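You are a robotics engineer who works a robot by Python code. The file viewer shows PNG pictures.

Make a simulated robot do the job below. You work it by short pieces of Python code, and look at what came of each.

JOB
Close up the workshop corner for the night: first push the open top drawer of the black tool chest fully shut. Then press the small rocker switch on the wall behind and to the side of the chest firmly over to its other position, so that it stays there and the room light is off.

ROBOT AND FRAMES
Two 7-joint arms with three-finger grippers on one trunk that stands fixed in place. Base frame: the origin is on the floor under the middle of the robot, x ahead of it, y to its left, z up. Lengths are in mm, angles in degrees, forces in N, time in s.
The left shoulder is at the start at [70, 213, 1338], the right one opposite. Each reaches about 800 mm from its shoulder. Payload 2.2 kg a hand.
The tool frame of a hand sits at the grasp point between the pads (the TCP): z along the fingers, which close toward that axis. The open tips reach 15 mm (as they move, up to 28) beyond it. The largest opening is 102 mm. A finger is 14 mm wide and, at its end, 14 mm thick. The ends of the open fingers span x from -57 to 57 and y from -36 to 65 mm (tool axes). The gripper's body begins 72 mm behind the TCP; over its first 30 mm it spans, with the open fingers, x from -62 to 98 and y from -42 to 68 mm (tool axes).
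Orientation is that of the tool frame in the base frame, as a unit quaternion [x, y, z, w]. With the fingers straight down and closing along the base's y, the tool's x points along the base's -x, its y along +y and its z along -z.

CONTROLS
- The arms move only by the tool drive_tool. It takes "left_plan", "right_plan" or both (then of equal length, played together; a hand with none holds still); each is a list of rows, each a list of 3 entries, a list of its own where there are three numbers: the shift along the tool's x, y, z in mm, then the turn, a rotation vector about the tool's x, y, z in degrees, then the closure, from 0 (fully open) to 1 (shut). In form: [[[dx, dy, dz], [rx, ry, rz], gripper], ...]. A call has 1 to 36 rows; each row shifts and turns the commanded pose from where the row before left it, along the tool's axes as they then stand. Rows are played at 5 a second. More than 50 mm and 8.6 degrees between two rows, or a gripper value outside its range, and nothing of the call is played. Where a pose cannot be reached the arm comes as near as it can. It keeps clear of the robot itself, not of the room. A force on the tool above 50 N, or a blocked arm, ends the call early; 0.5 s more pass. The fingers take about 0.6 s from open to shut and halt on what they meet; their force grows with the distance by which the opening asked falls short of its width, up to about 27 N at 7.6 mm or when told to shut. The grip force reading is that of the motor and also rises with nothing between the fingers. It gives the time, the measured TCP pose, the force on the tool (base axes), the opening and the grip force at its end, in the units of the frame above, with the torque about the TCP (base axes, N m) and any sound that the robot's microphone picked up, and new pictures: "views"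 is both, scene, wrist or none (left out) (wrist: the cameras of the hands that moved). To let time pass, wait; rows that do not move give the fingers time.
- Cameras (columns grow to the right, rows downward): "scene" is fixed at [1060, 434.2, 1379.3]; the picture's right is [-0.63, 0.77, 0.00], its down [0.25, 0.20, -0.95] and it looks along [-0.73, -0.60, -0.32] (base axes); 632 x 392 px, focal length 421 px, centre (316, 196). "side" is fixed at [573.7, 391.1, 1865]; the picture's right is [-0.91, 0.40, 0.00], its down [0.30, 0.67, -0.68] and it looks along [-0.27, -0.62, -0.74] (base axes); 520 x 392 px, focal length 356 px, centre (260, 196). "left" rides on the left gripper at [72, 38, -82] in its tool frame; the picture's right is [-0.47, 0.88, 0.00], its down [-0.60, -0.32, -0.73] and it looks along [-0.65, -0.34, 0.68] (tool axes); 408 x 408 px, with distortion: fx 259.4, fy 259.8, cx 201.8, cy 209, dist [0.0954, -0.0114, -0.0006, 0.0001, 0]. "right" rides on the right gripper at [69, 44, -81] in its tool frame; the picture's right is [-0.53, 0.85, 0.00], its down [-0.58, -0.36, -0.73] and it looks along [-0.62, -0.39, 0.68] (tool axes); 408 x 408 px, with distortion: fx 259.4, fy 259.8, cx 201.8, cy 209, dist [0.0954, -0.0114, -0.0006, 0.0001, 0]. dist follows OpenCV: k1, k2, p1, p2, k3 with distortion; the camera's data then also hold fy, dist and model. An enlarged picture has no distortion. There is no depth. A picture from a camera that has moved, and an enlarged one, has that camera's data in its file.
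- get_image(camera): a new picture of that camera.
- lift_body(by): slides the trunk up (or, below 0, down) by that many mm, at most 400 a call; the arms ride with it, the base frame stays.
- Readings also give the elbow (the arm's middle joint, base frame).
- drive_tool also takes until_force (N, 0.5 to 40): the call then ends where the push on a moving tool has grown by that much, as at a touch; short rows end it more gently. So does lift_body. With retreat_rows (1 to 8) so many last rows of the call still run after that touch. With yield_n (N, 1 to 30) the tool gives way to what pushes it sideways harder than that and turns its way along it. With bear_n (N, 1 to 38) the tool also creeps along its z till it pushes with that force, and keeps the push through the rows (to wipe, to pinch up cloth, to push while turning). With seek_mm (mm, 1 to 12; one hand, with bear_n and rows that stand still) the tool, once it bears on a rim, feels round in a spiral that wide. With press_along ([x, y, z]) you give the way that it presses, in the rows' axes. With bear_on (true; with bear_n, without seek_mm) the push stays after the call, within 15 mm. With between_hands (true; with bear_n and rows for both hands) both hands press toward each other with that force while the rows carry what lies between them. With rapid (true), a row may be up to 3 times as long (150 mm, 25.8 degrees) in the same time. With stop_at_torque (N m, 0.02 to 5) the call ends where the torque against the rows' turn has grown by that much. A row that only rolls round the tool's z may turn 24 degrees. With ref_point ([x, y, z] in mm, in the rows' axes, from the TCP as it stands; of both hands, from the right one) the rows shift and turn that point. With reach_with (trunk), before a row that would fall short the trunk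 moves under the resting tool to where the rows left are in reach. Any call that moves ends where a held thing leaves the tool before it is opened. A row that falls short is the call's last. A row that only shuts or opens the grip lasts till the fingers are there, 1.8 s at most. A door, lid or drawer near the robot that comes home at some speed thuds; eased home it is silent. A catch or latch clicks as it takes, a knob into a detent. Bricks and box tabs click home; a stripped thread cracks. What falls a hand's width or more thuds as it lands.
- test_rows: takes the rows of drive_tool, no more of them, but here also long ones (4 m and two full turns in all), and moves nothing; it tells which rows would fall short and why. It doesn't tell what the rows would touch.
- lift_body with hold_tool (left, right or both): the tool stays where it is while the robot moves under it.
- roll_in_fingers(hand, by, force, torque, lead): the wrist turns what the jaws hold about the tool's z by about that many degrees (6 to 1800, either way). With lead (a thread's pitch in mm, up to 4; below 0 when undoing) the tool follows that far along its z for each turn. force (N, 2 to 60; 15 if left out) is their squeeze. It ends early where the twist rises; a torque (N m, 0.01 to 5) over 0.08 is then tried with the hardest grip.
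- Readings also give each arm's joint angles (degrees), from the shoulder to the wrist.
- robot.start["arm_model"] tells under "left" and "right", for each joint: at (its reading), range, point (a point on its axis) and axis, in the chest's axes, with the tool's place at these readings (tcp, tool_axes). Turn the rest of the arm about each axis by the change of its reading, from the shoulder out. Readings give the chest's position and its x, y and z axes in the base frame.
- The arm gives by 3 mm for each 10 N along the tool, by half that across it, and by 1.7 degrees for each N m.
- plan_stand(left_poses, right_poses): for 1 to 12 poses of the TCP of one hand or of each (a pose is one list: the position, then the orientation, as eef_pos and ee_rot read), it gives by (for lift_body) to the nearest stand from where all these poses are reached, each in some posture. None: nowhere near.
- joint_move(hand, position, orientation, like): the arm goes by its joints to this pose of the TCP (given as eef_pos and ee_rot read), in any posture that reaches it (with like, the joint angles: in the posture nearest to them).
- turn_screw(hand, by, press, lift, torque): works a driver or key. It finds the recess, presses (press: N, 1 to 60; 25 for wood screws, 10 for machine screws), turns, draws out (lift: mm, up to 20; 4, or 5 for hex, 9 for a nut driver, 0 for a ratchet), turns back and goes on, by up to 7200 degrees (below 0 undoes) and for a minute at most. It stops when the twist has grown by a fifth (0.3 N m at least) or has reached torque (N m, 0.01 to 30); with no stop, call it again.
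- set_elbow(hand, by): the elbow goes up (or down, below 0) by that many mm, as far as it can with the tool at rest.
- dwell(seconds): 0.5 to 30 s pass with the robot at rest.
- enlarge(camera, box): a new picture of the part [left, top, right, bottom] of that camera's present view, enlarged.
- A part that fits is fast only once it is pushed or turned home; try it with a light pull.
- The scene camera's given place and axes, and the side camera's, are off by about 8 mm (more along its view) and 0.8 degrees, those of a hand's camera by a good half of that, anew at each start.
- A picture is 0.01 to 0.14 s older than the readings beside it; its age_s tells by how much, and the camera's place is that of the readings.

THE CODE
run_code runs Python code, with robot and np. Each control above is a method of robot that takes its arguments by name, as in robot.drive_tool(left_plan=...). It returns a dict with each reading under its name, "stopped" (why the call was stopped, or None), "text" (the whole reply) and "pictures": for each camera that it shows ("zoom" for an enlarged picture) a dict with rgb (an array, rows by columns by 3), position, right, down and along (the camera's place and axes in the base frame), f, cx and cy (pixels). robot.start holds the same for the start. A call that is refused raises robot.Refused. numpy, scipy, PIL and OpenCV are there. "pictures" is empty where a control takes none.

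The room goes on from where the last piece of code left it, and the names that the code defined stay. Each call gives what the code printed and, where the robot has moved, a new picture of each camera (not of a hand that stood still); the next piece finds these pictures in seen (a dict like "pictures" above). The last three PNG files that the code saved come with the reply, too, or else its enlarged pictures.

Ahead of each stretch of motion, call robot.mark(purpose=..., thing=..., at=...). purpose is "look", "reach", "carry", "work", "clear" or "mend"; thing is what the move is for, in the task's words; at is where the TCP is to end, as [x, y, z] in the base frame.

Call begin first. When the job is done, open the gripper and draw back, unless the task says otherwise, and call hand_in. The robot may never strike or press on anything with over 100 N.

Request:
begin()

```text
The code runs in /workdir/runs/start0.
t: 0.0
left_eef_pos: [453.8, -13.7, 1304.5]
left_ee_rot: [-0.001, 1.0, 0.0, 0.0]
left_force: [0.3, 0.8, 0.3]
left_wrist_torque: [0.01, 0.01, 0.01]
left_grip_width: 100.4
left_gripper_force: 0.1
left_joint angles: [116.1, 10.3, -91.1, 80.2, -65.2, 97.7, -108.6]
left_elbow: [341.2, 240.2, 1474.1]
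right_eef_pos: [247.1, -331.4, 1351.5]
right_ee_rot: [0.0, 1.0, 0.0, 0.0]
right_force: [0.0, 0.4, -0.2]
right_wrist_torque: [0.03, 0.01, 0.03]
right_grip_width: 99.5
right_gripper_force: 0.1
right_joint angles: [28.0, 116.4, 11.5, 126.7, -44.9, 105.1, -141.1]
right_elbow: [25.6, -478.6, 1474.2]
trunk travel left (down, up): [-875.0, 65.0]
chest position: [-0.8, 0.6, 1338.0]
chest axes: [[1.0, -0.0002, 0.0], [0.0002, 1.0, 0.0], [0.0, 0.0, 1.0]]
at 0 s; pictures: scene, right, left, side
```

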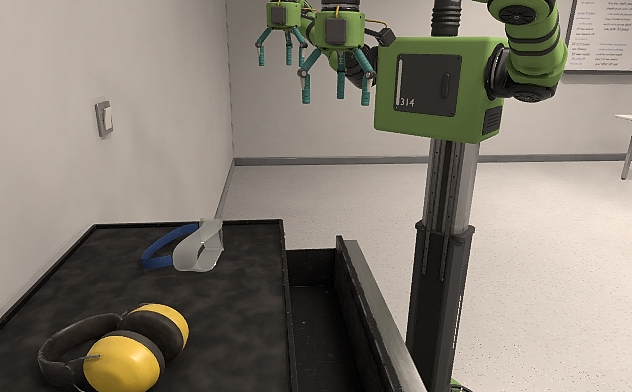

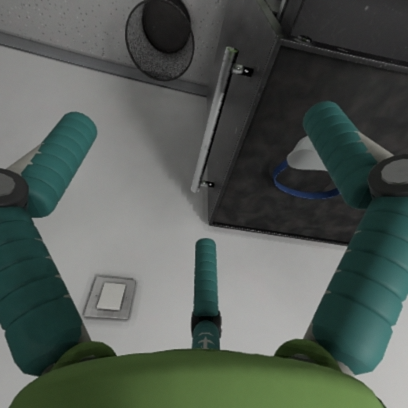

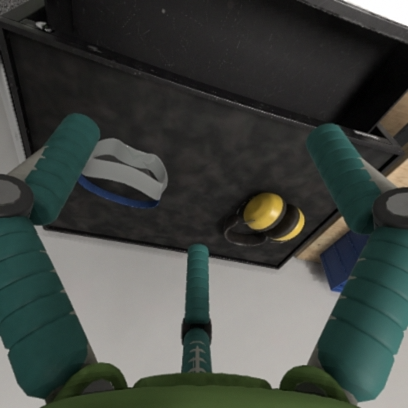

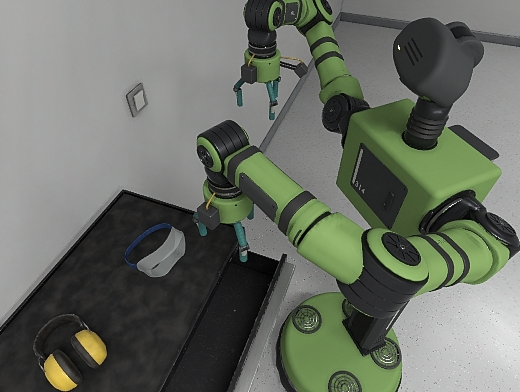

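```python
import numpy as np, json
from PIL import Image
S=robot.start
print(S.keys())
for k,p in S['pictures'].items():
    print(k,{a:(np.round(b,4).tolist() if a not in('rgb','model') else None) for a,b in p.items() if a!='rgb'})
    im=Image.fromarray(p['rgb']); im=im.resize((im.width*2,im.height*2),Image.LANCZOS); im.save(f'/workdir/runs/start0/s_{k}.png')
print(S['arm_model'])
```

```text
dict_keys(['stopped', 'text', 't', 'left_eef_pos', 'left_ee_rot', 'left_force', 'left_wrist_torque', 'left_grip_width', 'left_gripper_force', 'left_joint angles', 'left_elbow', 'right_eef_pos', 'right_ee_rot', 'right_force', 'right_wrist_torque', 'right_grip_width', 'right_gripper_force', 'right_joint angles', 'right_elbow', 'trunk travel left (down, up)', 'chest position', 'chest axes', 'pictures', 'arm_model'])
scene {'position': [1060.0, 434.2, 1379.3], 'right': [-0.6342, 0.7732, 0.0], 'down': [0.2487, 0.204, -0.9469], 'along': [-0.7321, -0.6005, -0.3216], 'f': 421.2, 'cx': 316.0, 'cy': 196.0, 'age_s': 0.027}
right {'position': [177.9, -288.0, 1435.8], 'right': [0.5346, 0.8451, 0.0017], 'down': [0.5744, -0.3649, 0.7328], 'along': [0.6199, -0.3907, -0.6806], 'f': 259.4, 'cx': 201.8, 'cy': 209.0, 'fy': 259.8, 'dist': [0.0954, -0.0114, -0.0006, 0.0001, 0.0], 'model': None, 'age_s': 0.021}
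left {'position': [382.5, 25.2, 1387.3], 'right': [0.4636, 0.886, -0.0003], 'down': [0.6049, -0.3163, 0.7308], 'along': [0.6474, -0.3389, -0.6827], 'f': 259.4, 'cx': 201.8, 'cy': 209.0, 'fy': 259.8, 'dist': [0.0954, -0.0114, -0.0006, 0.0001, 0.0], 'model': None, 'age_s': 0.04}
side {'position': [573.7, 391.1, 1865.0], 'right': [-0.9147, 0.4042, 0.0], 'down': [0.2976, 0.6735, -0.6766], 'along': [-0.2735, -0.6189, -0.7363], 'f': 356.2, 'cx': 260.0, 'cy': 196.0, 'age_s': 0.036}
{'left': {'at': [116.1, 10.32, -91.11, 80.21, -65.19, 97.67, -108.6], 'range': [[-66.0, 170.0], [-23.0, 147.0], [-147.0, 147.0], [2.0, 144.0], [-164.0, 164.0], [-115.0, 115.0], [-172.0, 172.0]], 'point': [[70.0, 146.2, 0.0], [70.0, 213.2, 0.0], [149.9, 229.5, 39.2], [341.3, 239.0, 132.3], [393.8, 165.3, 156.2], [453.8, -12.5, 181.5], [453.9, -12.5, 126.5]], 'axis': [[0.0, -1.0, 0.0], [-0.4399, 0.0, 0.8981], [-0.8835, -0.1792, -0.4328], [0.4367, 0.0192, -0.8994], [-0.3172, 0.9388, -0.134], [0.9474, 0.3201, 0.0002], [-0.0004, 0.0005, 1.0]], 'slides': [False, False, False, False, False, False, False], 'tcp': [453.9, -12.6, -32.0], 'tool_axes': [[-1.0, -0.0012, -0.0004], [-0.0012, 1.0, -0.0005], [0.0004, -0.0005, -1.0]]}, 'right': {'at': [28.05, 116.42, 11.47, 126.69, -44.9, 105.09, -141.12], 'range': [[-66.0, 170.0], [-23.0, 147.0], [-147.0, 147.0], [2.0, 144.0], [-164.0, 164.0], [-115.0, 115.0], [-172.0, 172.0]], 'point': [[70.0, -146.3, 0.0], [70.0, -213.3, 0.0], [51.1, -294.3, 35.5], [29.3, -480.9, 136.2], [104.9, -446.0, 179.1], [247.1, -331.3, 228.5], [247.2, -331.3, 173.5]], 'axis': [[0.0, -1.0, 0.0], [-0.8826, 0.0, -0.4702], [-0.2092, -0.8955, 0.3927], [-0.5881, 0.4361, 0.6811], [0.7515, 0.606, 0.2609], [-0.6276, 0.7785, -0.0004], [0.0007, 0.0, -1.0]], 'slides': [False, False, False, False, False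, False, False], 'tcp': [247.3, -331.3, 15.0], 'tool_axes': [[-1.0, 0.0001, -0.0007], [0.0001, 1.0, 0.0], [0.0007, 0.0, -1.0]]}}
at 0 s; pictures: s_right.png, s_left.png, s_side.png
```

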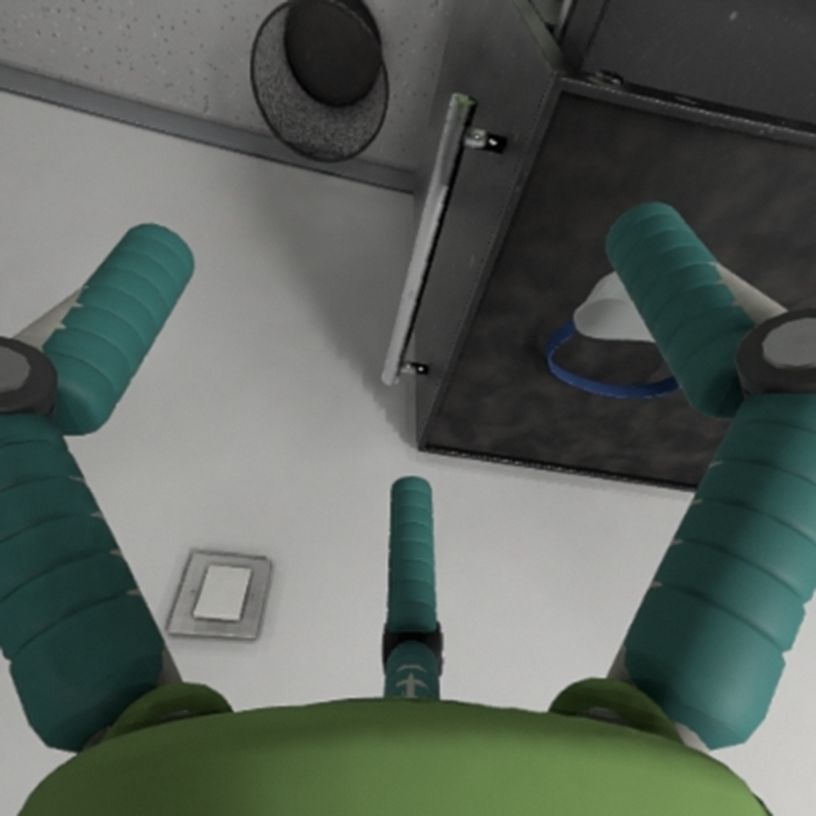

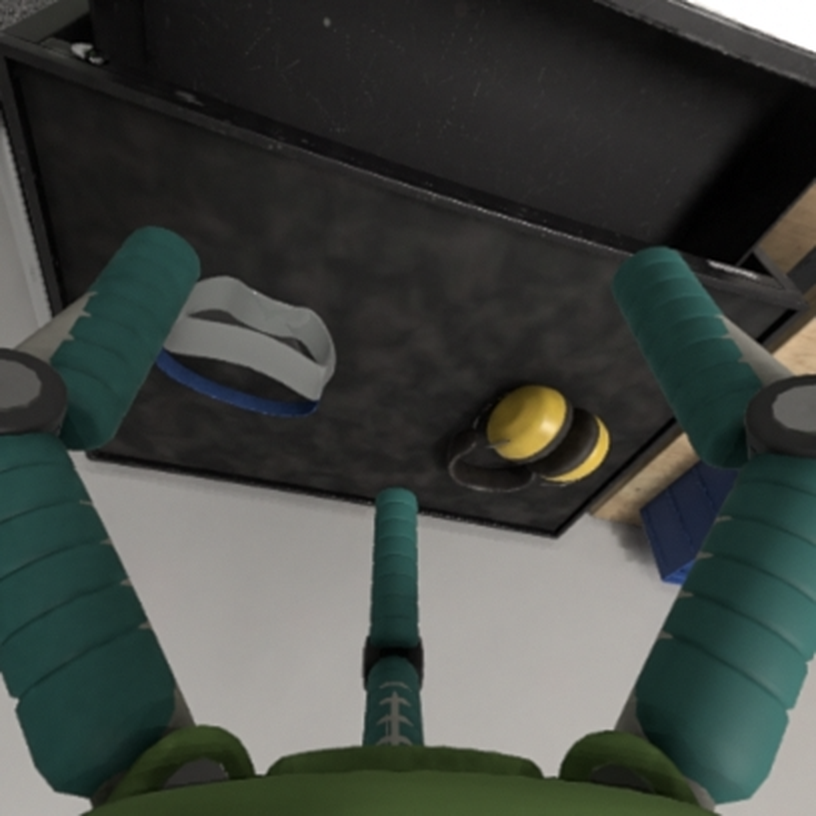

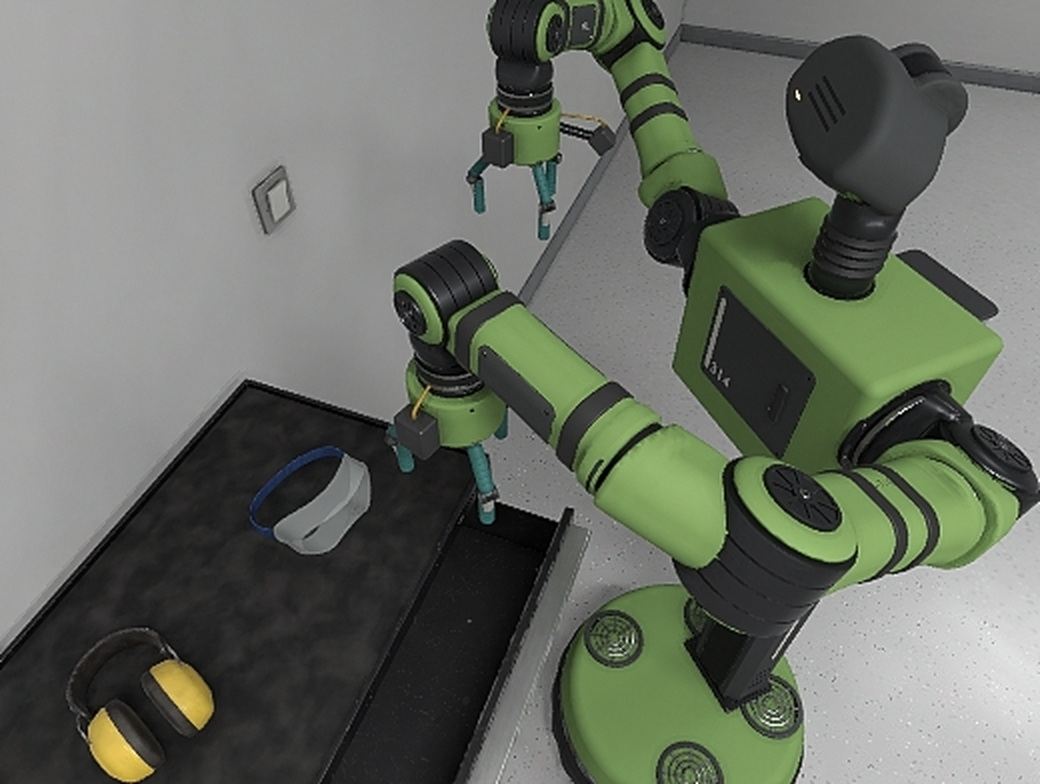

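```python
Z={}
def zoom(cam,box,name):
    r=robot.enlarge(camera=cam,box=box); p=r['pictures']['zoom']; Z[name]=p
    Image.fromarray(p['rgb']).save(f'/workdir/runs/start0/{name}.png')
    print(name,p['rgb'].shape,{a:np.round(b,4).tolist() for a,b in p.items() if a not in('rgb','model')})
    return p
zoom('scene',[250,200,450,392],'z_scene_dr')
zoom('side',[160,220,340,392],'z_side_dr')
zoom('scene',[70,85,140,155],'z_scene_sw')
```

```text
z_scene_dr (392, 632, 3) {'position': [1060.0, 434.2, 1379.3], 'right': [-0.6342, 0.7732, 0.0], 'down': [0.2487, 0.204, -0.9469], 'along': [-0.7321, -0.6005, -0.3216], 'f': 860.0, 'cx': 246.6, 'cy': -8.2, 'age_s': 0.027}
z_side_dr (392, 520, 3) {'position': [573.7, 391.1, 1865.0], 'right': [-0.9147, 0.4042, 0.0], 'down': [0.2976, 0.6735, -0.6766], 'along': [-0.2735, -0.6189, -0.7363], 'f': 811.8, 'cx': 282.8, 'cy': -54.7, 'age_s': 0.036}
z_scene_sw (392, 632, 3) {'position': [1060.0, 434.2, 1379.3], 'right': [-0.6342, 0.7732, 0.0], 'down': [0.2487, 0.204, -0.9469], 'along': [-0.7321, -0.6005, -0.3216], 'f': 2359.0, 'cx': 1497.6, 'cy': 621.6, 'age_s': 0.027}
at 0 s; pictures: z_scene_dr.png, z_side_dr.png, z_scene_sw.png
```

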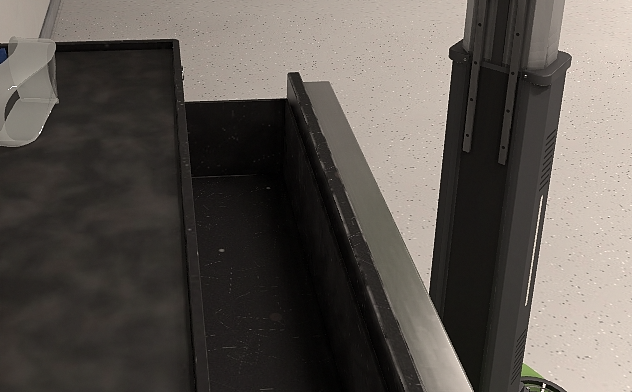

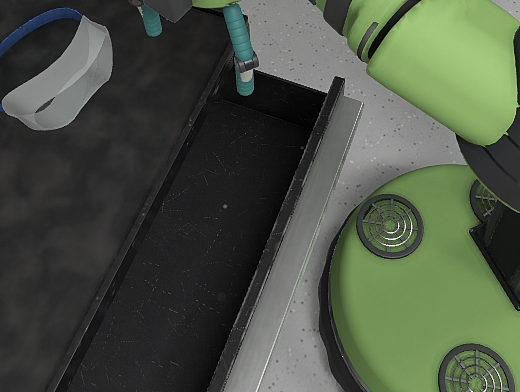

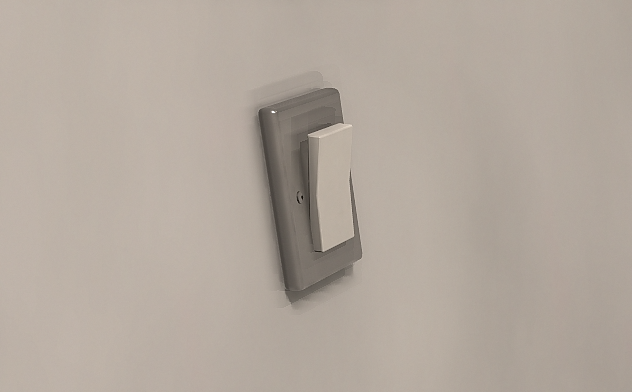

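```python
zoom('side',[105,68,170,133],'z_side_sw')
zoom('right',[70,255,150,335],'z_right_sw')
zoom('scene',[0,190,320,392],'z_scene_top')
```

```text
z_side_sw (392, 520, 3) {'position': [573.7, 391.1, 1865.0], 'right': [-0.9147, 0.4042, 0.0], 'down': [0.2976, 0.6735, -0.6766], 'along': [-0.2735, -0.6189, -0.7363], 'f': 2148.2, 'cx': 998.8, 'cy': 771.9, 'age_s': 0.036}
z_right_sw (408, 408, 3) {'position': [177.9, -288.0, 1435.8], 'right': [0.5346, 0.8451, 0.0017], 'down': [0.5744, -0.3649, 0.7328], 'along': [0.6199, -0.3907, -0.6806], 'f': 1355.5, 'cx': 672.0, 'cy': -234.5, 'age_s': 0.021}
z_scene_top (392, 632, 3) {'position': [1060.0, 434.2, 1379.3], 'right': [-0.6342, 0.7732, 0.0], 'down': [0.2487, 0.204, -0.9469], 'along': [-0.7321, -0.6005, -0.3216], 'f': 817.5, 'cx': 613.2, 'cy': 11.6, 'age_s': 0.027}
at 0 s; pictures: z_side_sw.png, z_right_sw.png, z_scene_top.png
```

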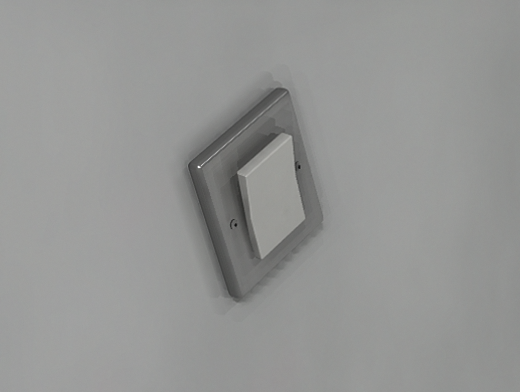

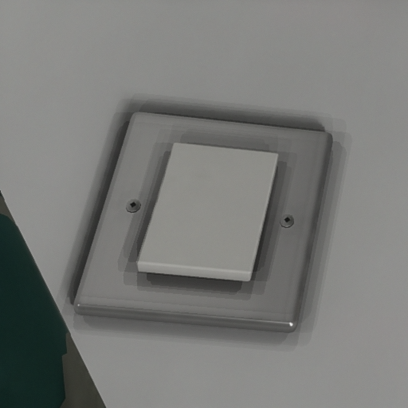

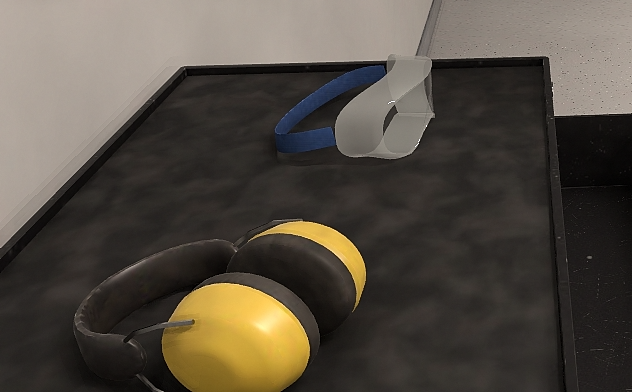

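```python
import cv2
def ray(p,u,v):
    if 'dist' in p and p.get('dist') is not None and np.any(p['dist']):
        K=np.array([[p['f'],0,p['cx']],[0,p.get('fy',p['f']),p['cy']],[0,0,1.]])
        x,y=cv2.undistortPoints(np.array([[[u,v]]],float),K,np.array(p['dist'],float))[0,0]
    else:
        x=(u-p['cx'])/p['f']; y=(v-p['cy'])/p['f']
    d=np.array(p['along'])+x*np.array(p['right'])+y*np.array(p['down'])
    return np.array(p['position'],float), d/np.linalg.norm(d)
def tri(*obs):
    A=np.zeros((3,3));b=np.zeros(3);rs=[ray(*o) for o in obs]
    for o,d in rs:
        M=np.eye(3)-np.outer(d,d);A+=M;b+=M@o
    X=np.linalg.solve(A,b)
    return np.round(X,1),[round(float(np.linalg.norm(np.cross(X-o,d))),1) for o,d in rs]
def onz(p,u,v,z):
    o,d=ray(p,u,v);return np.round(o+d*(z-o[2])/d[2],1)
def proj(p,X):
    d=np.array(X,float)-p['position'];c=np.array([d@p['right'],d@p['down'],d@p['along']])
    if p.get('dist') is not None:
        K=np.array([[p['f'],0,p['cx']],[0,p.get('fy',p['f']),p['cy']],[0,0,1.]])
        return cv2.projectPoints(c[None],np.zeros(3),np.zeros(3),K,np.array(p['dist'],float))[0][0,0]
    return np.array([p['cx']+p['f']*c[0]/c[2],p['cy']+p['f']*c[1]/c[2]])
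P=S['pictures']
a,b,c=Z['z_scene_sw'],Z['z_side_sw'],Z['z_right_sw']
print('rocker top near', tri((a,319,137),(b,245,176),(c,251,272)))
print('rocker top far', tri((a,352,125),(b,291,137),(c,137,262)))
print('rocker bot near', tri((a,323,251),(b,262,259),(c,278,153)))
print('rocker bot far', tri((a,354,236),(b,305,218),(c,174,143)))
print('screw near', tri((a,300,197),(b,235,225),(c,287,220)))
print('screw far', tri((b,298,166),(c,132,205)))
print('top back corner', tri((P['scene'],95,224),(P['side'],122.5,190),(P['right'],210,224.5),(P['left'],43.5,228)))
print('top front corner', tri((P['scene'],283,220),(P['right'],280,37.5)))
print('top front corner', tri((P['scene'],283,220),(P['right'],280,37.5),(P['left'],1,21)))
d,e=Z['z_scene_dr'],Z['z_side_dr']
print('drawer front top corner outer', tri((d,299,72),(e,345,78)))
print('drawer front top corner inner', tri((d,288,72),(e,334,77)))
print('handle outer corner', tri((d,329,81),(e,364,102)))
print('handle inner corner', tri((d,303,82),(e,343,96)))
print('spot', tri((d,221,250),(e,225,206),(P['left'],163,11)))
```

```text
rocker top near (array([ 535.3, -710.3, 1228.1]), [10.9, 2.5, 9.5])
rocker top far (array([ 504.7, -740.3, 1228.3]), [11.2, 2.6, 9.5])
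rocker bot near (array([ 539.3, -714.1, 1174.6]), [11.0, 2.9, 9.0])
rocker bot far (array([ 509.3, -744.3, 1174.9]), [11.0, 3.1, 9.2])
screw near (array([ 548. , -710.2, 1201.5]), [11.0, 3.0, 8.9])
screw far (array([ 502.1, -752.7, 1196.9]), [4.3, 4.3])
top back corner (array([ 664.9, -570.1,  976.7]), [13.9, 1.6, 3.5, 12.0])
top front corner (array([ 344.8, -256.7,  977.9]), [3.1, 3.1])
top front corner (array([ 348.2, -252.3,  974.2]), [7.2, 4.4, 7.9])
drawer front top corner outer (array([ 251.5, -138.3,  935.5]), [4.8, 4.8])
drawer front top corner inner (array([ 265.5, -144.5,  938.4]), [5.2, 5.2])
handle outer corner (array([244.5, -96.8, 932.5]), [5.4, 5.4])
handle inner corner (array([ 266.2, -118.5,  931.8]), [7.2, 7.2])
spot (array([451.6, -91.8, 804.2]), [7.6, 4.4, 3.7])
at 0 s; pictures: none, as the robot has not moved
```

```python
zoom('left',[268,0,408,180],'z_left_r')
zoom('left',[0,0,110,110],'z_left_l')
zoom('right',[220,0,340,110],'z_right_c')
for n in ['z_left_r','z_left_l','z_right_c']:
    im=Z[n]['rgb'].astype(float)/255
    im=(np.clip(im*1.2,0,1)**0.6*255).astype(np.uint8)
    Image.fromarray(im).resize((816,816),Image.LANCZOS).save(f'/workdir/runs/start0/{n}_g.png')
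```

```text
z_left_r (408, 408, 3) {'position': [382.5, 25.2, 1387.3], 'right': [0.4636, 0.886, -0.0003], 'down': [0.6049, -0.3163, 0.7308], 'along': [0.6474, -0.3389, -0.6827], 'f': 623.0, 'cx': -68.4, 'cy': 473.7, 'age_s': 0.04}
z_left_l (408, 408, 3) {'position': [382.5, 25.2, 1387.3], 'right': [0.4636, 0.886, -0.0003], 'down': [0.6049, -0.3163, 0.7308], 'along': [0.6474, -0.3389, -0.6827], 'f': 1017.4, 'cx': 747.2, 'cy': 772.3, 'age_s': 0.04}
z_right_c (408, 408, 3) {'position': [177.9, -288.0, 1435.8], 'right': [0.5346, 0.8451, 0.0017], 'down': [0.5744, -0.3649, 0.7328], 'along': [0.6199, -0.3907, -0.6806], 'f': 912.1, 'cx': -60.8, 'cy': 697.2, 'age_s': 0.021}
at 0 s; pictures: z_left_r_g.png, z_left_l_g.png, z_right_c_g.png
```

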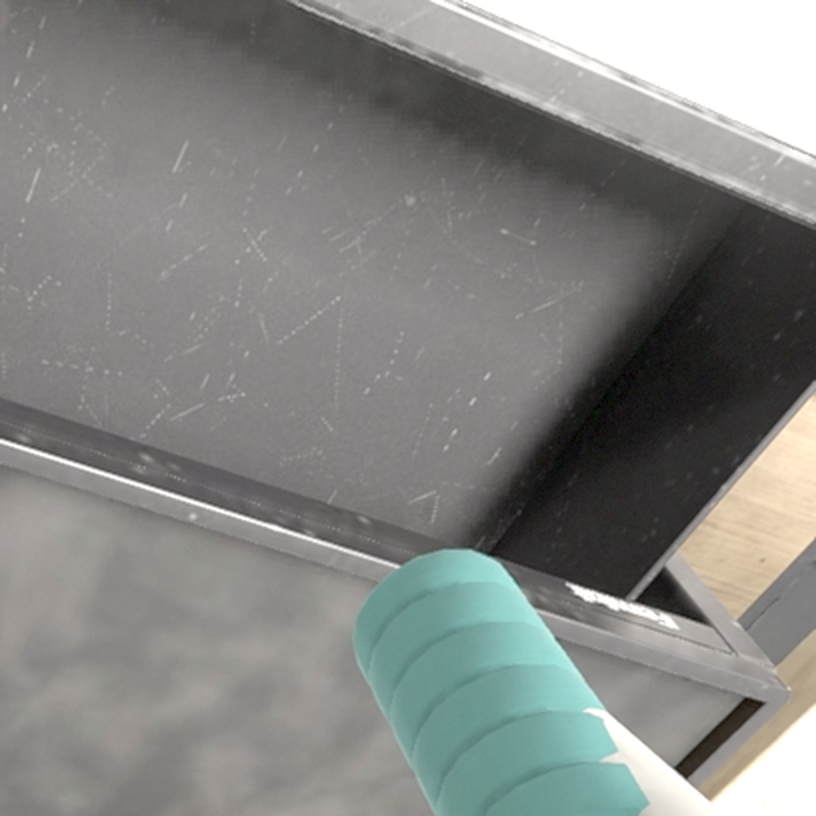

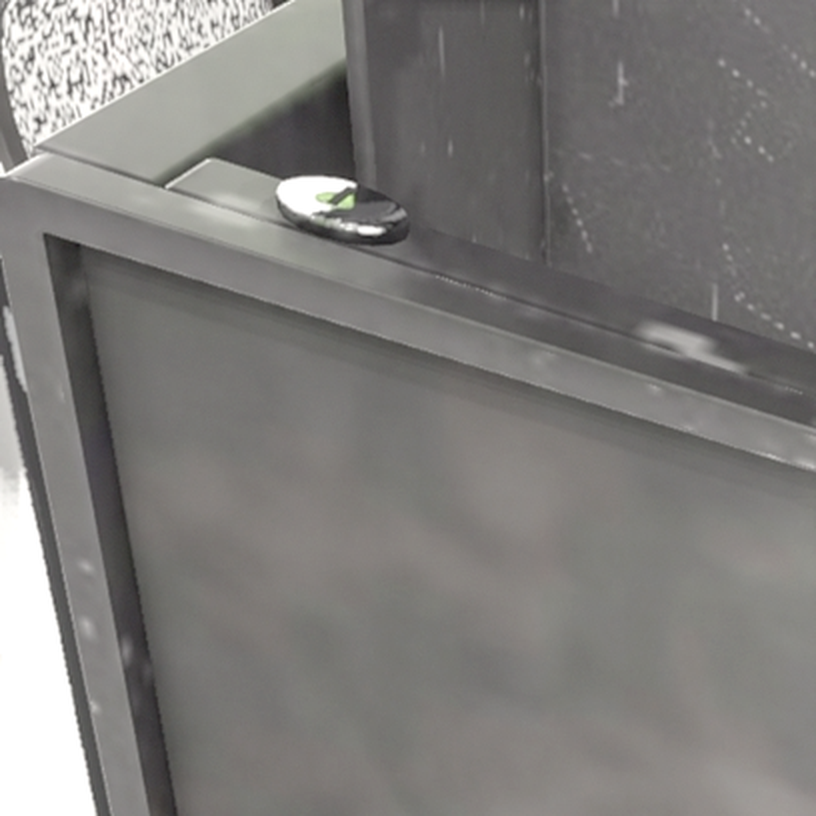

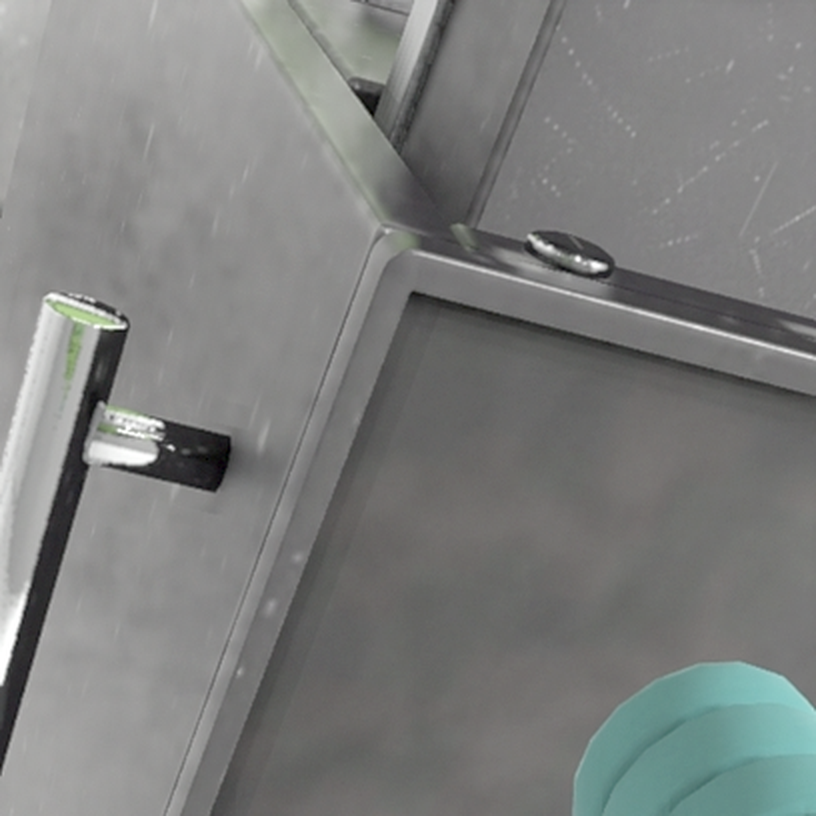

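```python
from scipy.optimize import least_squares
from scipy.spatial.transform import Rotation as R
zl,zr,zc,zt=Z['z_left_l'],Z['z_left_r'],Z['z_right_c'],Z['z_scene_top']
obs={
'rtn':[('scene',a,319,137),('side',b,245,176),('right',c,251,272)],
'rtf':[('scene',a,352,125),('side',b,291,137),('right',c,137,262)],
'rbn':[('scene',a,323,251),('side',b,262,259),('right',c,278,153)],
'rbf':[('scene',a,354,236),('side',b,305,218),('right',c,174,143)],
'sn':[('scene',a,300,197),('side',b,235,225),('right',c,287,220)],
'sf':[('side',b,298,166),('right',c,132,205)],
'tb':[('scene',zt,182,67),('side',P['side'],122.5,189.5),('right',P['right'],209.5,225),('left',P['left'],43,228)],
'tf':[('scene',zt,548,57),('right',zc,194,116),('left',zl,1,88)],
'tfi':[('scene',zt,542,60),('right',zc,206,146),('left',zl,24,117)],
'do':[('scene',d,299,72),('side',e,345,78)],
'di':[('scene',d,288,72),('side',e,334,77)],
'ho':[('scene',d,329,81),('side',e,364,102)],
'spot':[('scene',d,221,250),('side',e,225,206),('left',P['left'],163,11)],
'lock':[('scene',d,184,77),('right',zc,285,124),('left',zl,171,101)],
}
cams=['scene','side','left','right']
sig={'scene':(6,0.6),'side':(6,0.6),'left':(3,0.3),'right':(3,0.3)}
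def adj(p,x):
    q=dict(p);Rm=R.from_rotvec(np.radians(x[3:])).as_matrix()
    q['position']=np.array(p['position'])+x[:3]
    for k in('right','down','along'):q[k]=Rm@np.array(p[k])
    return q
names=list(obs)
X0=np.array([tri(*[o[1:] for o in obs[k]])[0] for k in names])
def res(v):
    cx=v[:24].reshape(4,6);X=v[24:].reshape(-1,3);r=[]
    for i,k in enumerate(names):
        for cn,p,u,w in obs[k]:
            q=adj(p,cx[cams.index(cn)]);r+=list((proj(q,X[i])-[u,w])/max(1.0,p['f']/900))
    for i,cn in enumerate(cams):
        r+=list(cx[i,:3]/sig[cn][0])+list(cx[i,3:]/sig[cn][1])
    g=lambda k:X[names.index(k)]
    r+=[(g('tb')[2]-g('tf')[2])/1.0,(g('rtn')[2]-g('rtf')[2])/0.5,(g('sn')[2]-g('sf')[2])/0.5]
    return np.array(r)
sol=least_squares(res,np.r_[np.zeros(24),X0.ravel()],loss='soft_l1')
CX=dict(zip(cams,sol.x[:24].reshape(4,6)));XX=dict(zip(names,sol.x[24:].reshape(-1,3)))
print({k:np.round(v,2).tolist() for k,v in CX.items()});print({k:np.round(v,1).tolist() for k,v in XX.items()})
print(np.round(res(sol.x),1))
zt_=XX['tf'][2]
L=adj(P['left'],CX['left']);Lr=adj(zr,CX['left'])
ff=onz(Lr,395,346,zt_);fb=onz(L,278,269,zt_)
print('far front',ff,'far back',fb)
for v in (ff-XX['tf'],fb-XX['tb'],XX['tb']-XX['tf'],fb-ff): print(np.degrees(np.arctan2(v[1],v[0])),np.linalg.norm(v))
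```

```text
{'scene': [1.5, 0.95, -1.39, 1.16, 0.07, 0.17], 'side': [1.26, -3.91, -3.63, 0.29, -0.13, 0.26], 'left': [-0.62, 1.62, 1.96, -0.09, -0.08, 0.07], 'right': [-0.07, -0.87, -0.53, -0.04, 0.23, -0.17]}
{'rtn': [540.2, -720.8, 1212.0], 'rtf': [509.1, -752.0, 1211.9], 'rbn': [544.3, -724.8, 1157.5], 'rbf': [514.0, -756.1, 1157.3], 'sn': [553.2, -720.7, 1185.1], 'sf': [508.9, -765.5, 1185.0], 'tb': [671.6, -582.7, 959.6], 'tf': [346.0, -258.3, 959.3], 'tfi': [356.3, -257.4, 962.4], 'do': [254.2, -136.3, 923.9], 'di': [268.2, -142.7, 926.7], 'ho': [247.3, -94.5, 921.9], 'spot': [453.2, -91.1, 790.0], 'lock': [377.4, -220.2, 935.8]}
[-0.1  0.1  0.1  0.3 -0.1  0.  -0.  -0.   0.2 -0.4  0.1  0.   0.1  0.
 -0.1  0.1 -0.   0.1  0.  -0.2 -0.2  0.3 -0.1 -0.1  0.   0.  -0.3 -0.2
 -0.  -0.3  0.2  0.1  0.   0.2  0.1  0.4  0.5 -0.  -1.5 -0.5  0.7  1.3
 -0.3  2.4  0.6  7.3 -0.5 -1.   0.7 -0.4 -0.2 -0.2  0.2  0.3 -0.1 -0.1
  0.1  0.1  0.2  0.1 -0.1 -0.1  0.4  0.2 -0.3 -0.3  0.1 -0.   0.1  0.2
 -0.3  0.2 -1.4 -1.3 -0.2 -1.1  0.3  0.3  0.3  0.2 -0.2  1.9  0.1  0.3
  0.2 -0.7 -0.6  0.5 -0.2  0.4 -0.2  0.5  0.7 -0.3 -0.3  0.2 -0.  -0.3
 -0.2 -0.1  0.8 -0.6  0.3  0.1  0.1]
far front [830.9 225.6 959.3] far back [1151.3 -101.7  959.3]
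44.940276216080804 684.982858316293
45.07796411363386 679.3021887882172
-44.90003116748031 459.63219891789925
-45.610353441657175 458.0190498221662
at 0 s; pictures: none, as the robot has not moved
```

```python
from scipy.spatial.transform import Slerp
n_=np.array([1,-1,0])/np.sqrt(2); w_=np.array([1,1,0])/np.sqrt(2); up=np.array([0,0,1.])
def C(n,w,z): return n*n_+w*w_+z*up
def toC(X): X=np.array(X,float); return np.round([X@n_,X@w_,X[2]],1)
def orient(tilt,roll=0,camang=28):
    # fingers along n, tilt deg below level; the camera under the hand at roll 0
    t=np.radians(tilt); z=n_*np.cos(t)-up*np.sin(t); dn=-(n_*np.sin(t)+up*np.cos(t))
    y=np.cross(z,dn)
    return R.from_matrix(np.c_[dn,y,z])*R.from_euler('z',-camang+roll,degrees=True)
def rows_from(p0,R0,poses,grips):
    rows=[];p=np.array(p0,float);Rr=R0
    for (q,Q),g in zip(poses,grips):
        rows.append([Rr.inv().apply(q-p).round(3).tolist(),np.degrees((Rr.inv()*Q).as_rotvec()).round(3).tolist(),float(g)])
        p=np.array(q,float);Rr=Q
    return rows
def bez(pts,s):
    pts=[np.array(x,float) for x in pts]
    while len(pts)>1: pts=[(1-s)*x+s*y for x,y in zip(pts[:-1],pts[1:])]
    return pts[0]
def path(pts,R0,R1,N,rot_end=1.0,rot_start=0.0):
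    ss=np.linspace(0,1,400);Q=np.array([bez(pts,s) for s in ss]);Ls=np.r_[0,np.cumsum(np.linalg.norm(np.diff(Q,axis=0),axis=1))]
    v=np.minimum(1,np.minimum((np.arange(N)+0.7)/2.5,(N-np.arange(N)-0.3)/3));u=np.cumsum(v)/v.sum()
    sl=Slerp([0,1],R.concatenate([R0,R1]))
    return [(bez(pts,np.interp(x*Ls[-1],Ls,ss)),sl(float(np.clip((x-rot_start)/(rot_end-rot_start),0,1)))) for x in u]
def chk(rows): print(len(rows),'rows; max step',max(np.linalg.norm(r[0]) for r in rows).round(1),'max turn',max(np.linalg.norm(r[1]) for r in rows).round(1))
def cur(r,h): return np.array(r[h+'_eef_pos'],float),R.from_quat(r[h+'_ee_rot'])
p0,R0=cur(S,'left');print(toC(p0))
RL=orient(20);print(RL.as_quat(),np.degrees((R0.inv()*RL).magnitude()))
pre=C(165,400,875)
poses=path([p0,C(200,370,1220),C(140,400,1020),pre],R0,RL,16)
print([toC(q).tolist() for q,_ in poses])
rowsA=rows_from(p0,R0,poses,np.clip(np.arange(1,17)/8,0,1));chk(rowsA)
ext=poses+[(C(x,400,850),RL) for x in np.linspace(200,410,8)]
print(robot.test_rows(left_plan=rows_from(p0,R0,ext,[1]*len(ext)))['text'])
```

```text
[ 330.6  311.2 1304.5]
[ 0.12107838  0.81015437 -0.34117633  0.46107335] 71.8017114200061
[[322.7, 314.7, 1299.2], [304.3, 323.1, 1285.2], [279.1, 334.6, 1261.9], [256.4, 345.1, 1235.8], [236.0, 354.6, 1207.4], [218.1, 363.2, 1177.2], [202.6, 370.9, 1145.4], [189.4, 377.7, 1112.4], [178.6, 383.6, 1078.4], [170.1, 388.6, 1043.6], [164.0, 392.7, 1008.1], [160.4, 396.0, 972.3], [159.5, 398.4, 936.2], [161.2, 399.6, 903.7], [163.7, 400.0, 883.3], [165.0, 400.0, 875.0]]
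16 rows; max step 36.2 max turn 5.3
every row is in reach
at 0 s; pictures: scene, side
```

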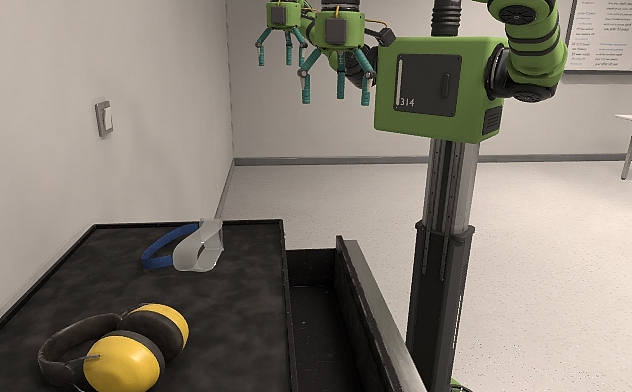

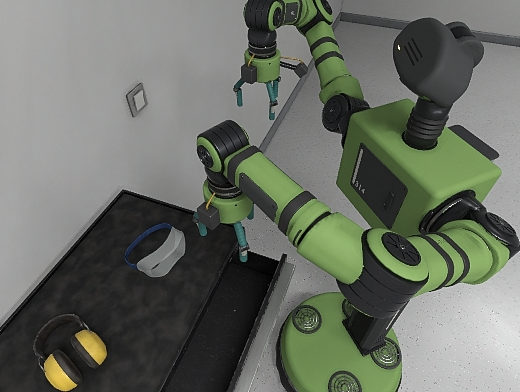

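```python
robot.mark(purpose="reach",thing="open top drawer of the black tool chest",at=pre.round(1).tolist())
r=robot.drive_tool(left_plan=rowsA,views="both");print(r['text']);print(toC(r['left_eef_pos']))
r1=r
```

```text
t: 4.4
left_eef_pos: [397.7, 167.7, 874.6]
left_ee_rot: [0.122, 0.81, -0.342, 0.461]
left_force: [-0.1, 0.9, -0.2]
left_wrist_torque: [-0.02, 0.0, 0.0]
left_grip_width: 0.1
left_gripper_force: 27.1
left_joint angles: [0.0, 51.5, -52.7, 92.4, -157.3, -17.0, -140.5]
left_elbow: [87.3, 435.5, 1130.6]
right_eef_pos: [247.2, -331.4, 1351.4]
right_ee_rot: [0.0, 1.0, 0.0, 0.0]
right_force: [0.5, 0.7, 0.2]
right_wrist_torque: [-0.03, 0.01, 0.02]
right_grip_width: 99.5
right_gripper_force: 0.1
right_joint angles: [28.1, 116.4, 11.5, 126.7, -44.9, 105.1, -141.1]
right_elbow: [29.7, -482.0, 1474.2]
left joints allow a turn about the tool's z of: [30.0, -350.0]
trunk travel left (down, up): [-875.0, 65.0]
chest position: [-0.7, 0.6, 1337.9]
chest axes: [[1.0, 0.0, -0.0001], [0.0, 1.0, 0.0], [0.0001, 0.0, 1.0]]
[162.6 399.8 874.6]
at 4 s; pictures: scene, left, side
```

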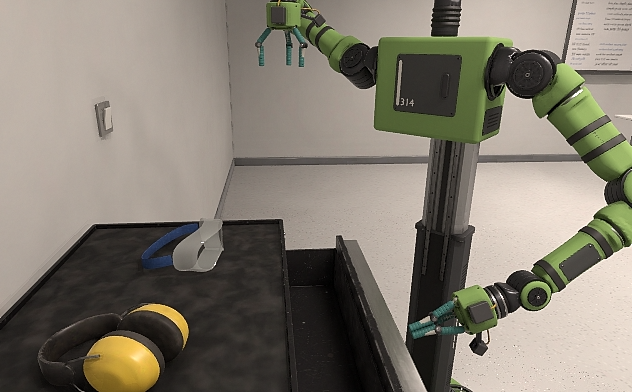

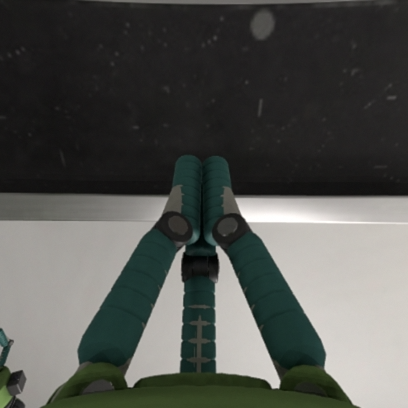

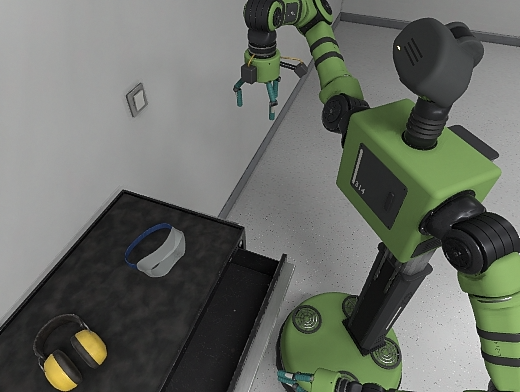

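```python
pl=r1['pictures']['left']
def onn(p,u,v,n):
    o,d=ray(p,u,v);return toC(o+d*(n-o@n_)/(d@n_))
print('cam',toC(pl['position']))
for u in (60,120,290,350):
    print(u,pl['rgb'][[0,1,2,3,4,5,6,8],u].mean(1).round(),pl['rgb'][180:228:2,u].mean(1).round())
for u,v,n in [(100,194,244),(100,220,244),(300,196,244),(300,222,244),(100,183,276),(200,3,276),(262,24,276)]: print(u,v,onn(pl,u,v,n))
zoom('left',[230,150,330,250],'z_l1');zoom('scene',[370,280,510,392],'z_s1')
im=Z['z_l1']['rgb'].astype(float)/255
Image.fromarray((im**0.55*255).astype(np.uint8)).save('/workdir/runs/start0/z_l1.png')
im=pl['rgb'].astype(float)/255
Image.fromarray((im**0.55*255).astype(np.uint8)).resize((816,816),Image.LANCZOS).save('/workdir/runs/start0/l1.png')
```

```text
cam [ 59.5 401.4 824.8]
60 [26. 28. 30. 31. 30. 29. 30. 29.] [ 20.  20.  19.  20.  18.  18.  21.  68. 100. 104. 103. 104. 104. 106.
 107. 107. 107. 109. 107. 110. 104. 162. 162. 160.]
120 [116. 108.  57.  37.  39.  40.  41.  37.] [ 23.  18.  18.  20.  19.  19.  16.  44. 106. 128. 128. 128. 132. 135.
 135. 133. 134. 135. 135. 138. 132. 168. 168. 169.]
290 [108. 110. 105.  72.  39.  33.  36.  37.] [ 31.  23.  20.  19.  21.  20.  20.  26.  98. 150. 186. 192. 200. 210.
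 219. 228. 239. 252. 255. 255. 255. 235. 199. 198.]
350 [109.  73.  62.  64.  65.  62.  53.  41.] [ 25.  19.  20.  18.  19.  19.  19.  22.  87. 154. 175. 176. 179. 183.
 185. 186. 191. 198. 203. 206. 208. 254. 201. 200.]
100 194 [244.  323.5 906.8]
100 220 [244.  319.6 929.7]
300 196 [244.  476.9 907.3]
300 222 [244.  480.9 930.3]
100 183 [276.  311.8 910.5]
200 3 [276.  399.4 786.9]
262 24 [276.  440.7 797.4]
z_l1 (408, 408, 3) {'position': [325.9, 241.7, 824.8], 'right': [0.7087, 0.7054, -0.0064], 'down': [-0.317, 0.3266, 0.8904], 'along': [0.6303, -0.629, 0.4551], 'f': 1064.9, 'cx': -111.3, 'cy': 240.3, 'age_s': 0.044}
z_s1 (392, 632, 3) {'position': [1060.0, 434.2, 1379.3], 'right': [-0.6342, 0.7732, 0.0], 'down': [0.2487, 0.204, -0.9469], 'along': [-0.7321, -0.6005, -0.3216], 'f': 1474.3, 'cx': -118.0, 'cy': -294.0, 'age_s': 0.031}
at 4 s; pictures: z_s1.png, z_l1.png, l1.png
```

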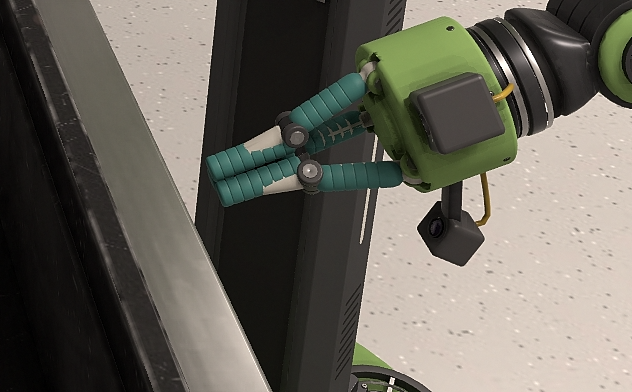

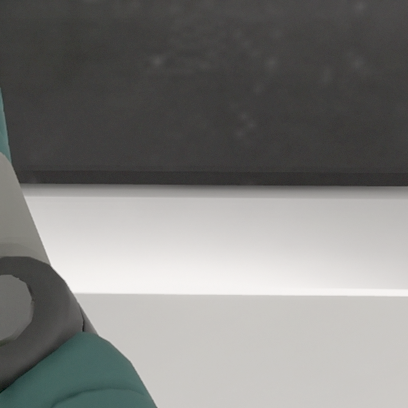

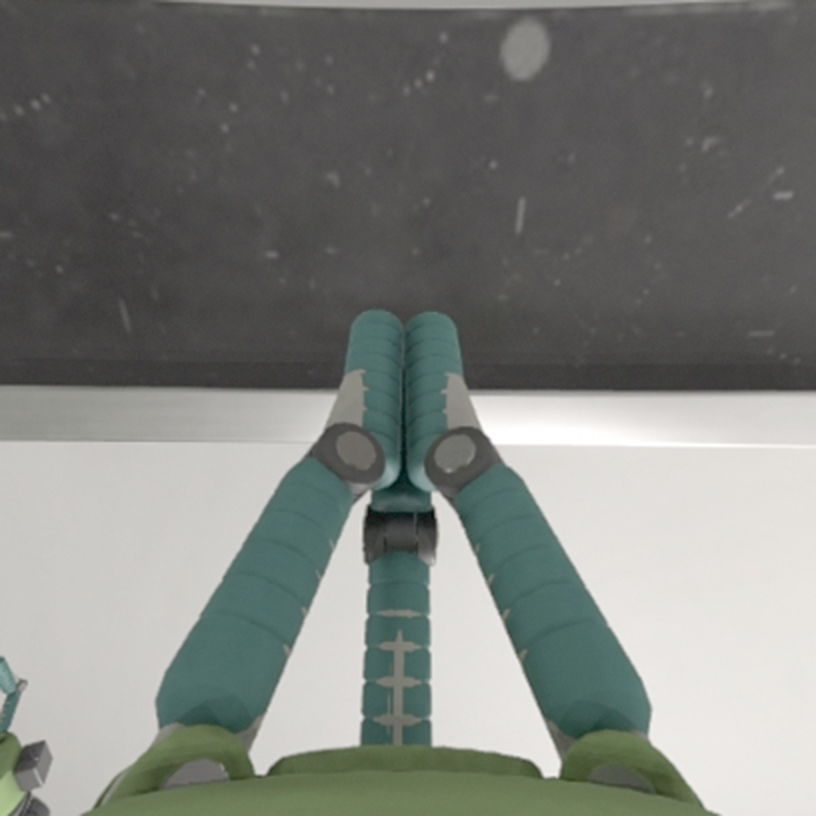

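```python
p0,R0=cur(r1,'left')
appr=[(C(x,400,z),RL) for x,z in [(175,869),(197,860),(220,856),(234,855),(241,855)]]
rows=rows_from(p0,R0,appr,[1]*5);chk(rows)
robot.mark(purpose="reach",thing="open top drawer of the black tool chest",at=appr[-1][0].round(1).tolist())
r=robot.drive_tool(left_plan=rows);print(toC(r['left_eef_pos']),r['left_force'],r['stopped'])
if r['stopped'] is None:
    p0,R0=cur(r,'left')
    push=[(C(x,400,855),RL) for x in np.arange(246,420,5)]
    rows=rows_from(p0,R0,push,[1]*len(push));chk(rows)
    robot.mark(purpose="work",thing="top drawer of the black tool chest",at=C(406,400,855).round(1).tolist())
    r=robot.drive_tool(left_plan=rows,until_force=22,views="both");print(r['text']);print(toC(r['left_eef_pos']),toC(r['left_force']))
r2=r
```

```text
5 rows; max step 23.8 max turn 0.1
[240.8 400.6 855.9] [-2.4, 0.5, -0.8] None
35 rows; max step 5.3 max turn 0.1
t: 13.1
left_eef_pos: [560.4, 6.7, 854.5]
left_ee_rot: [0.121, 0.809, -0.341, 0.464]
left_force: [-3.2, 3.9, 1.7]
left_wrist_torque: [-0.03, -0.04, -0.02]
left_grip_width: 0.1
left_gripper_force: 27.7
left_joint angles: [33.5, 18.0, -74.3, 53.8, -146.6, -13.7, -140.8]
left_elbow: [239.6, 278.0, 1096.3]
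right_eef_pos: [245.9, -330.5, 1353.2]
right_ee_rot: [0.0, 1.0, 0.0, 0.001]
right_force: [0.1, -0.5, -0.3]
right_wrist_torque: [-0.03, -0.03, 0.0]
right_grip_width: 99.5
right_gripper_force: 0.0
right_joint angles: [28.1, 116.3, 11.4, 126.7, -44.9, 105.1, -141.1]
right_elbow: [28.5, -482.1, 1471.1]
left joints allow a turn about the tool's z of: [40.0, -330.0]
trunk travel left (down, up): [-875.0, 65.0]
chest position: [-1.9, 1.2, 1338.5]
chest axes: [[1.0, 0.0, 0.0017], [0.0, 1.0, -0.0008], [-0.0017, 0.0008, 1.0]]
heard: click
stopped in row 34 (left hand): the force on the tool changed by as much as was asked; the commanded pose now lies on the row's line, as far along as the tool got
[391.5 401.  854.5] [-5.   0.5  1.7]
at 13 s; pictures: scene, left, side
```

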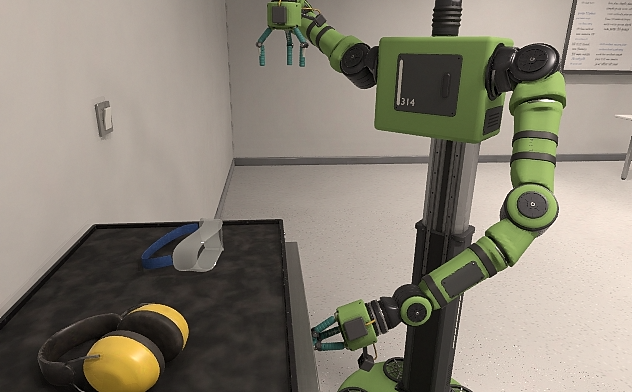

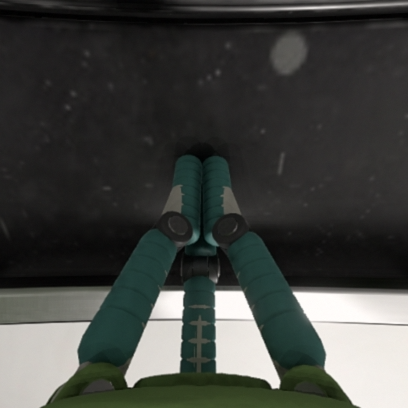

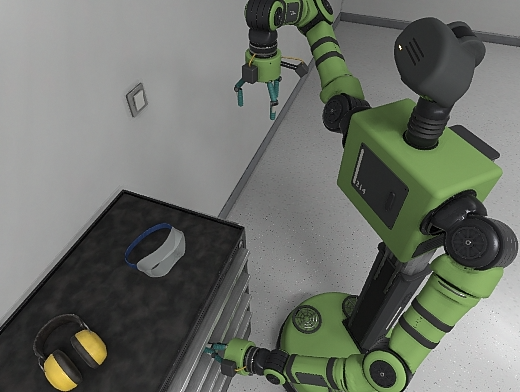

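```python
zoom('side',[190,220,280,340],'z_side2');zoom('scene',[255,210,335,290],'z_scene2');zoom('right',[230,0,330,80],'z_right2')
for n in ['z_side2','z_scene2','z_right2']:
    im=Z[n]['rgb'].astype(float)/255
    im=Image.fromarray((np.clip(im*1.1,0,1)**0.6*255).astype(np.uint8));im.resize((im.width*2,im.height*2),Image.LANCZOS).save(f'/workdir/runs/start0/{n}.png')
```

```text
z_side2 (392, 520, 3) {'position': [573.7, 391.1, 1865.0], 'right': [-0.9147, 0.4042, 0.0], 'down': [0.2976, 0.6735, -0.6766], 'along': [-0.2735, -0.6189, -0.7363], 'f': 1163.6, 'cx': 341.7, 'cy': -78.4, 'age_s': 0.045}
z_scene2 (392, 632, 3) {'position': [1060.0, 434.2, 1379.3], 'right': [-0.6342, 0.7732, 0.0], 'down': [0.2487, 0.204, -0.9469], 'along': [-0.7321, -0.6005, -0.3216], 'f': 2064.1, 'cx': 418.9, 'cy': -68.6, 'age_s': 0.035}
z_right2 (408, 408, 3) {'position': [175.6, -287.1, 1435.2], 'right': [0.5347, 0.845, -0.0001], 'down': [0.5748, -0.3636, 0.7332], 'along': [0.6195, -0.392, -0.6801], 'f': 1098.3, 'cx': -113.3, 'cy': 839.5, 'age_s': 0.029}
at 13 s; pictures: z_side2.png, z_scene2.png, z_right2.png
```

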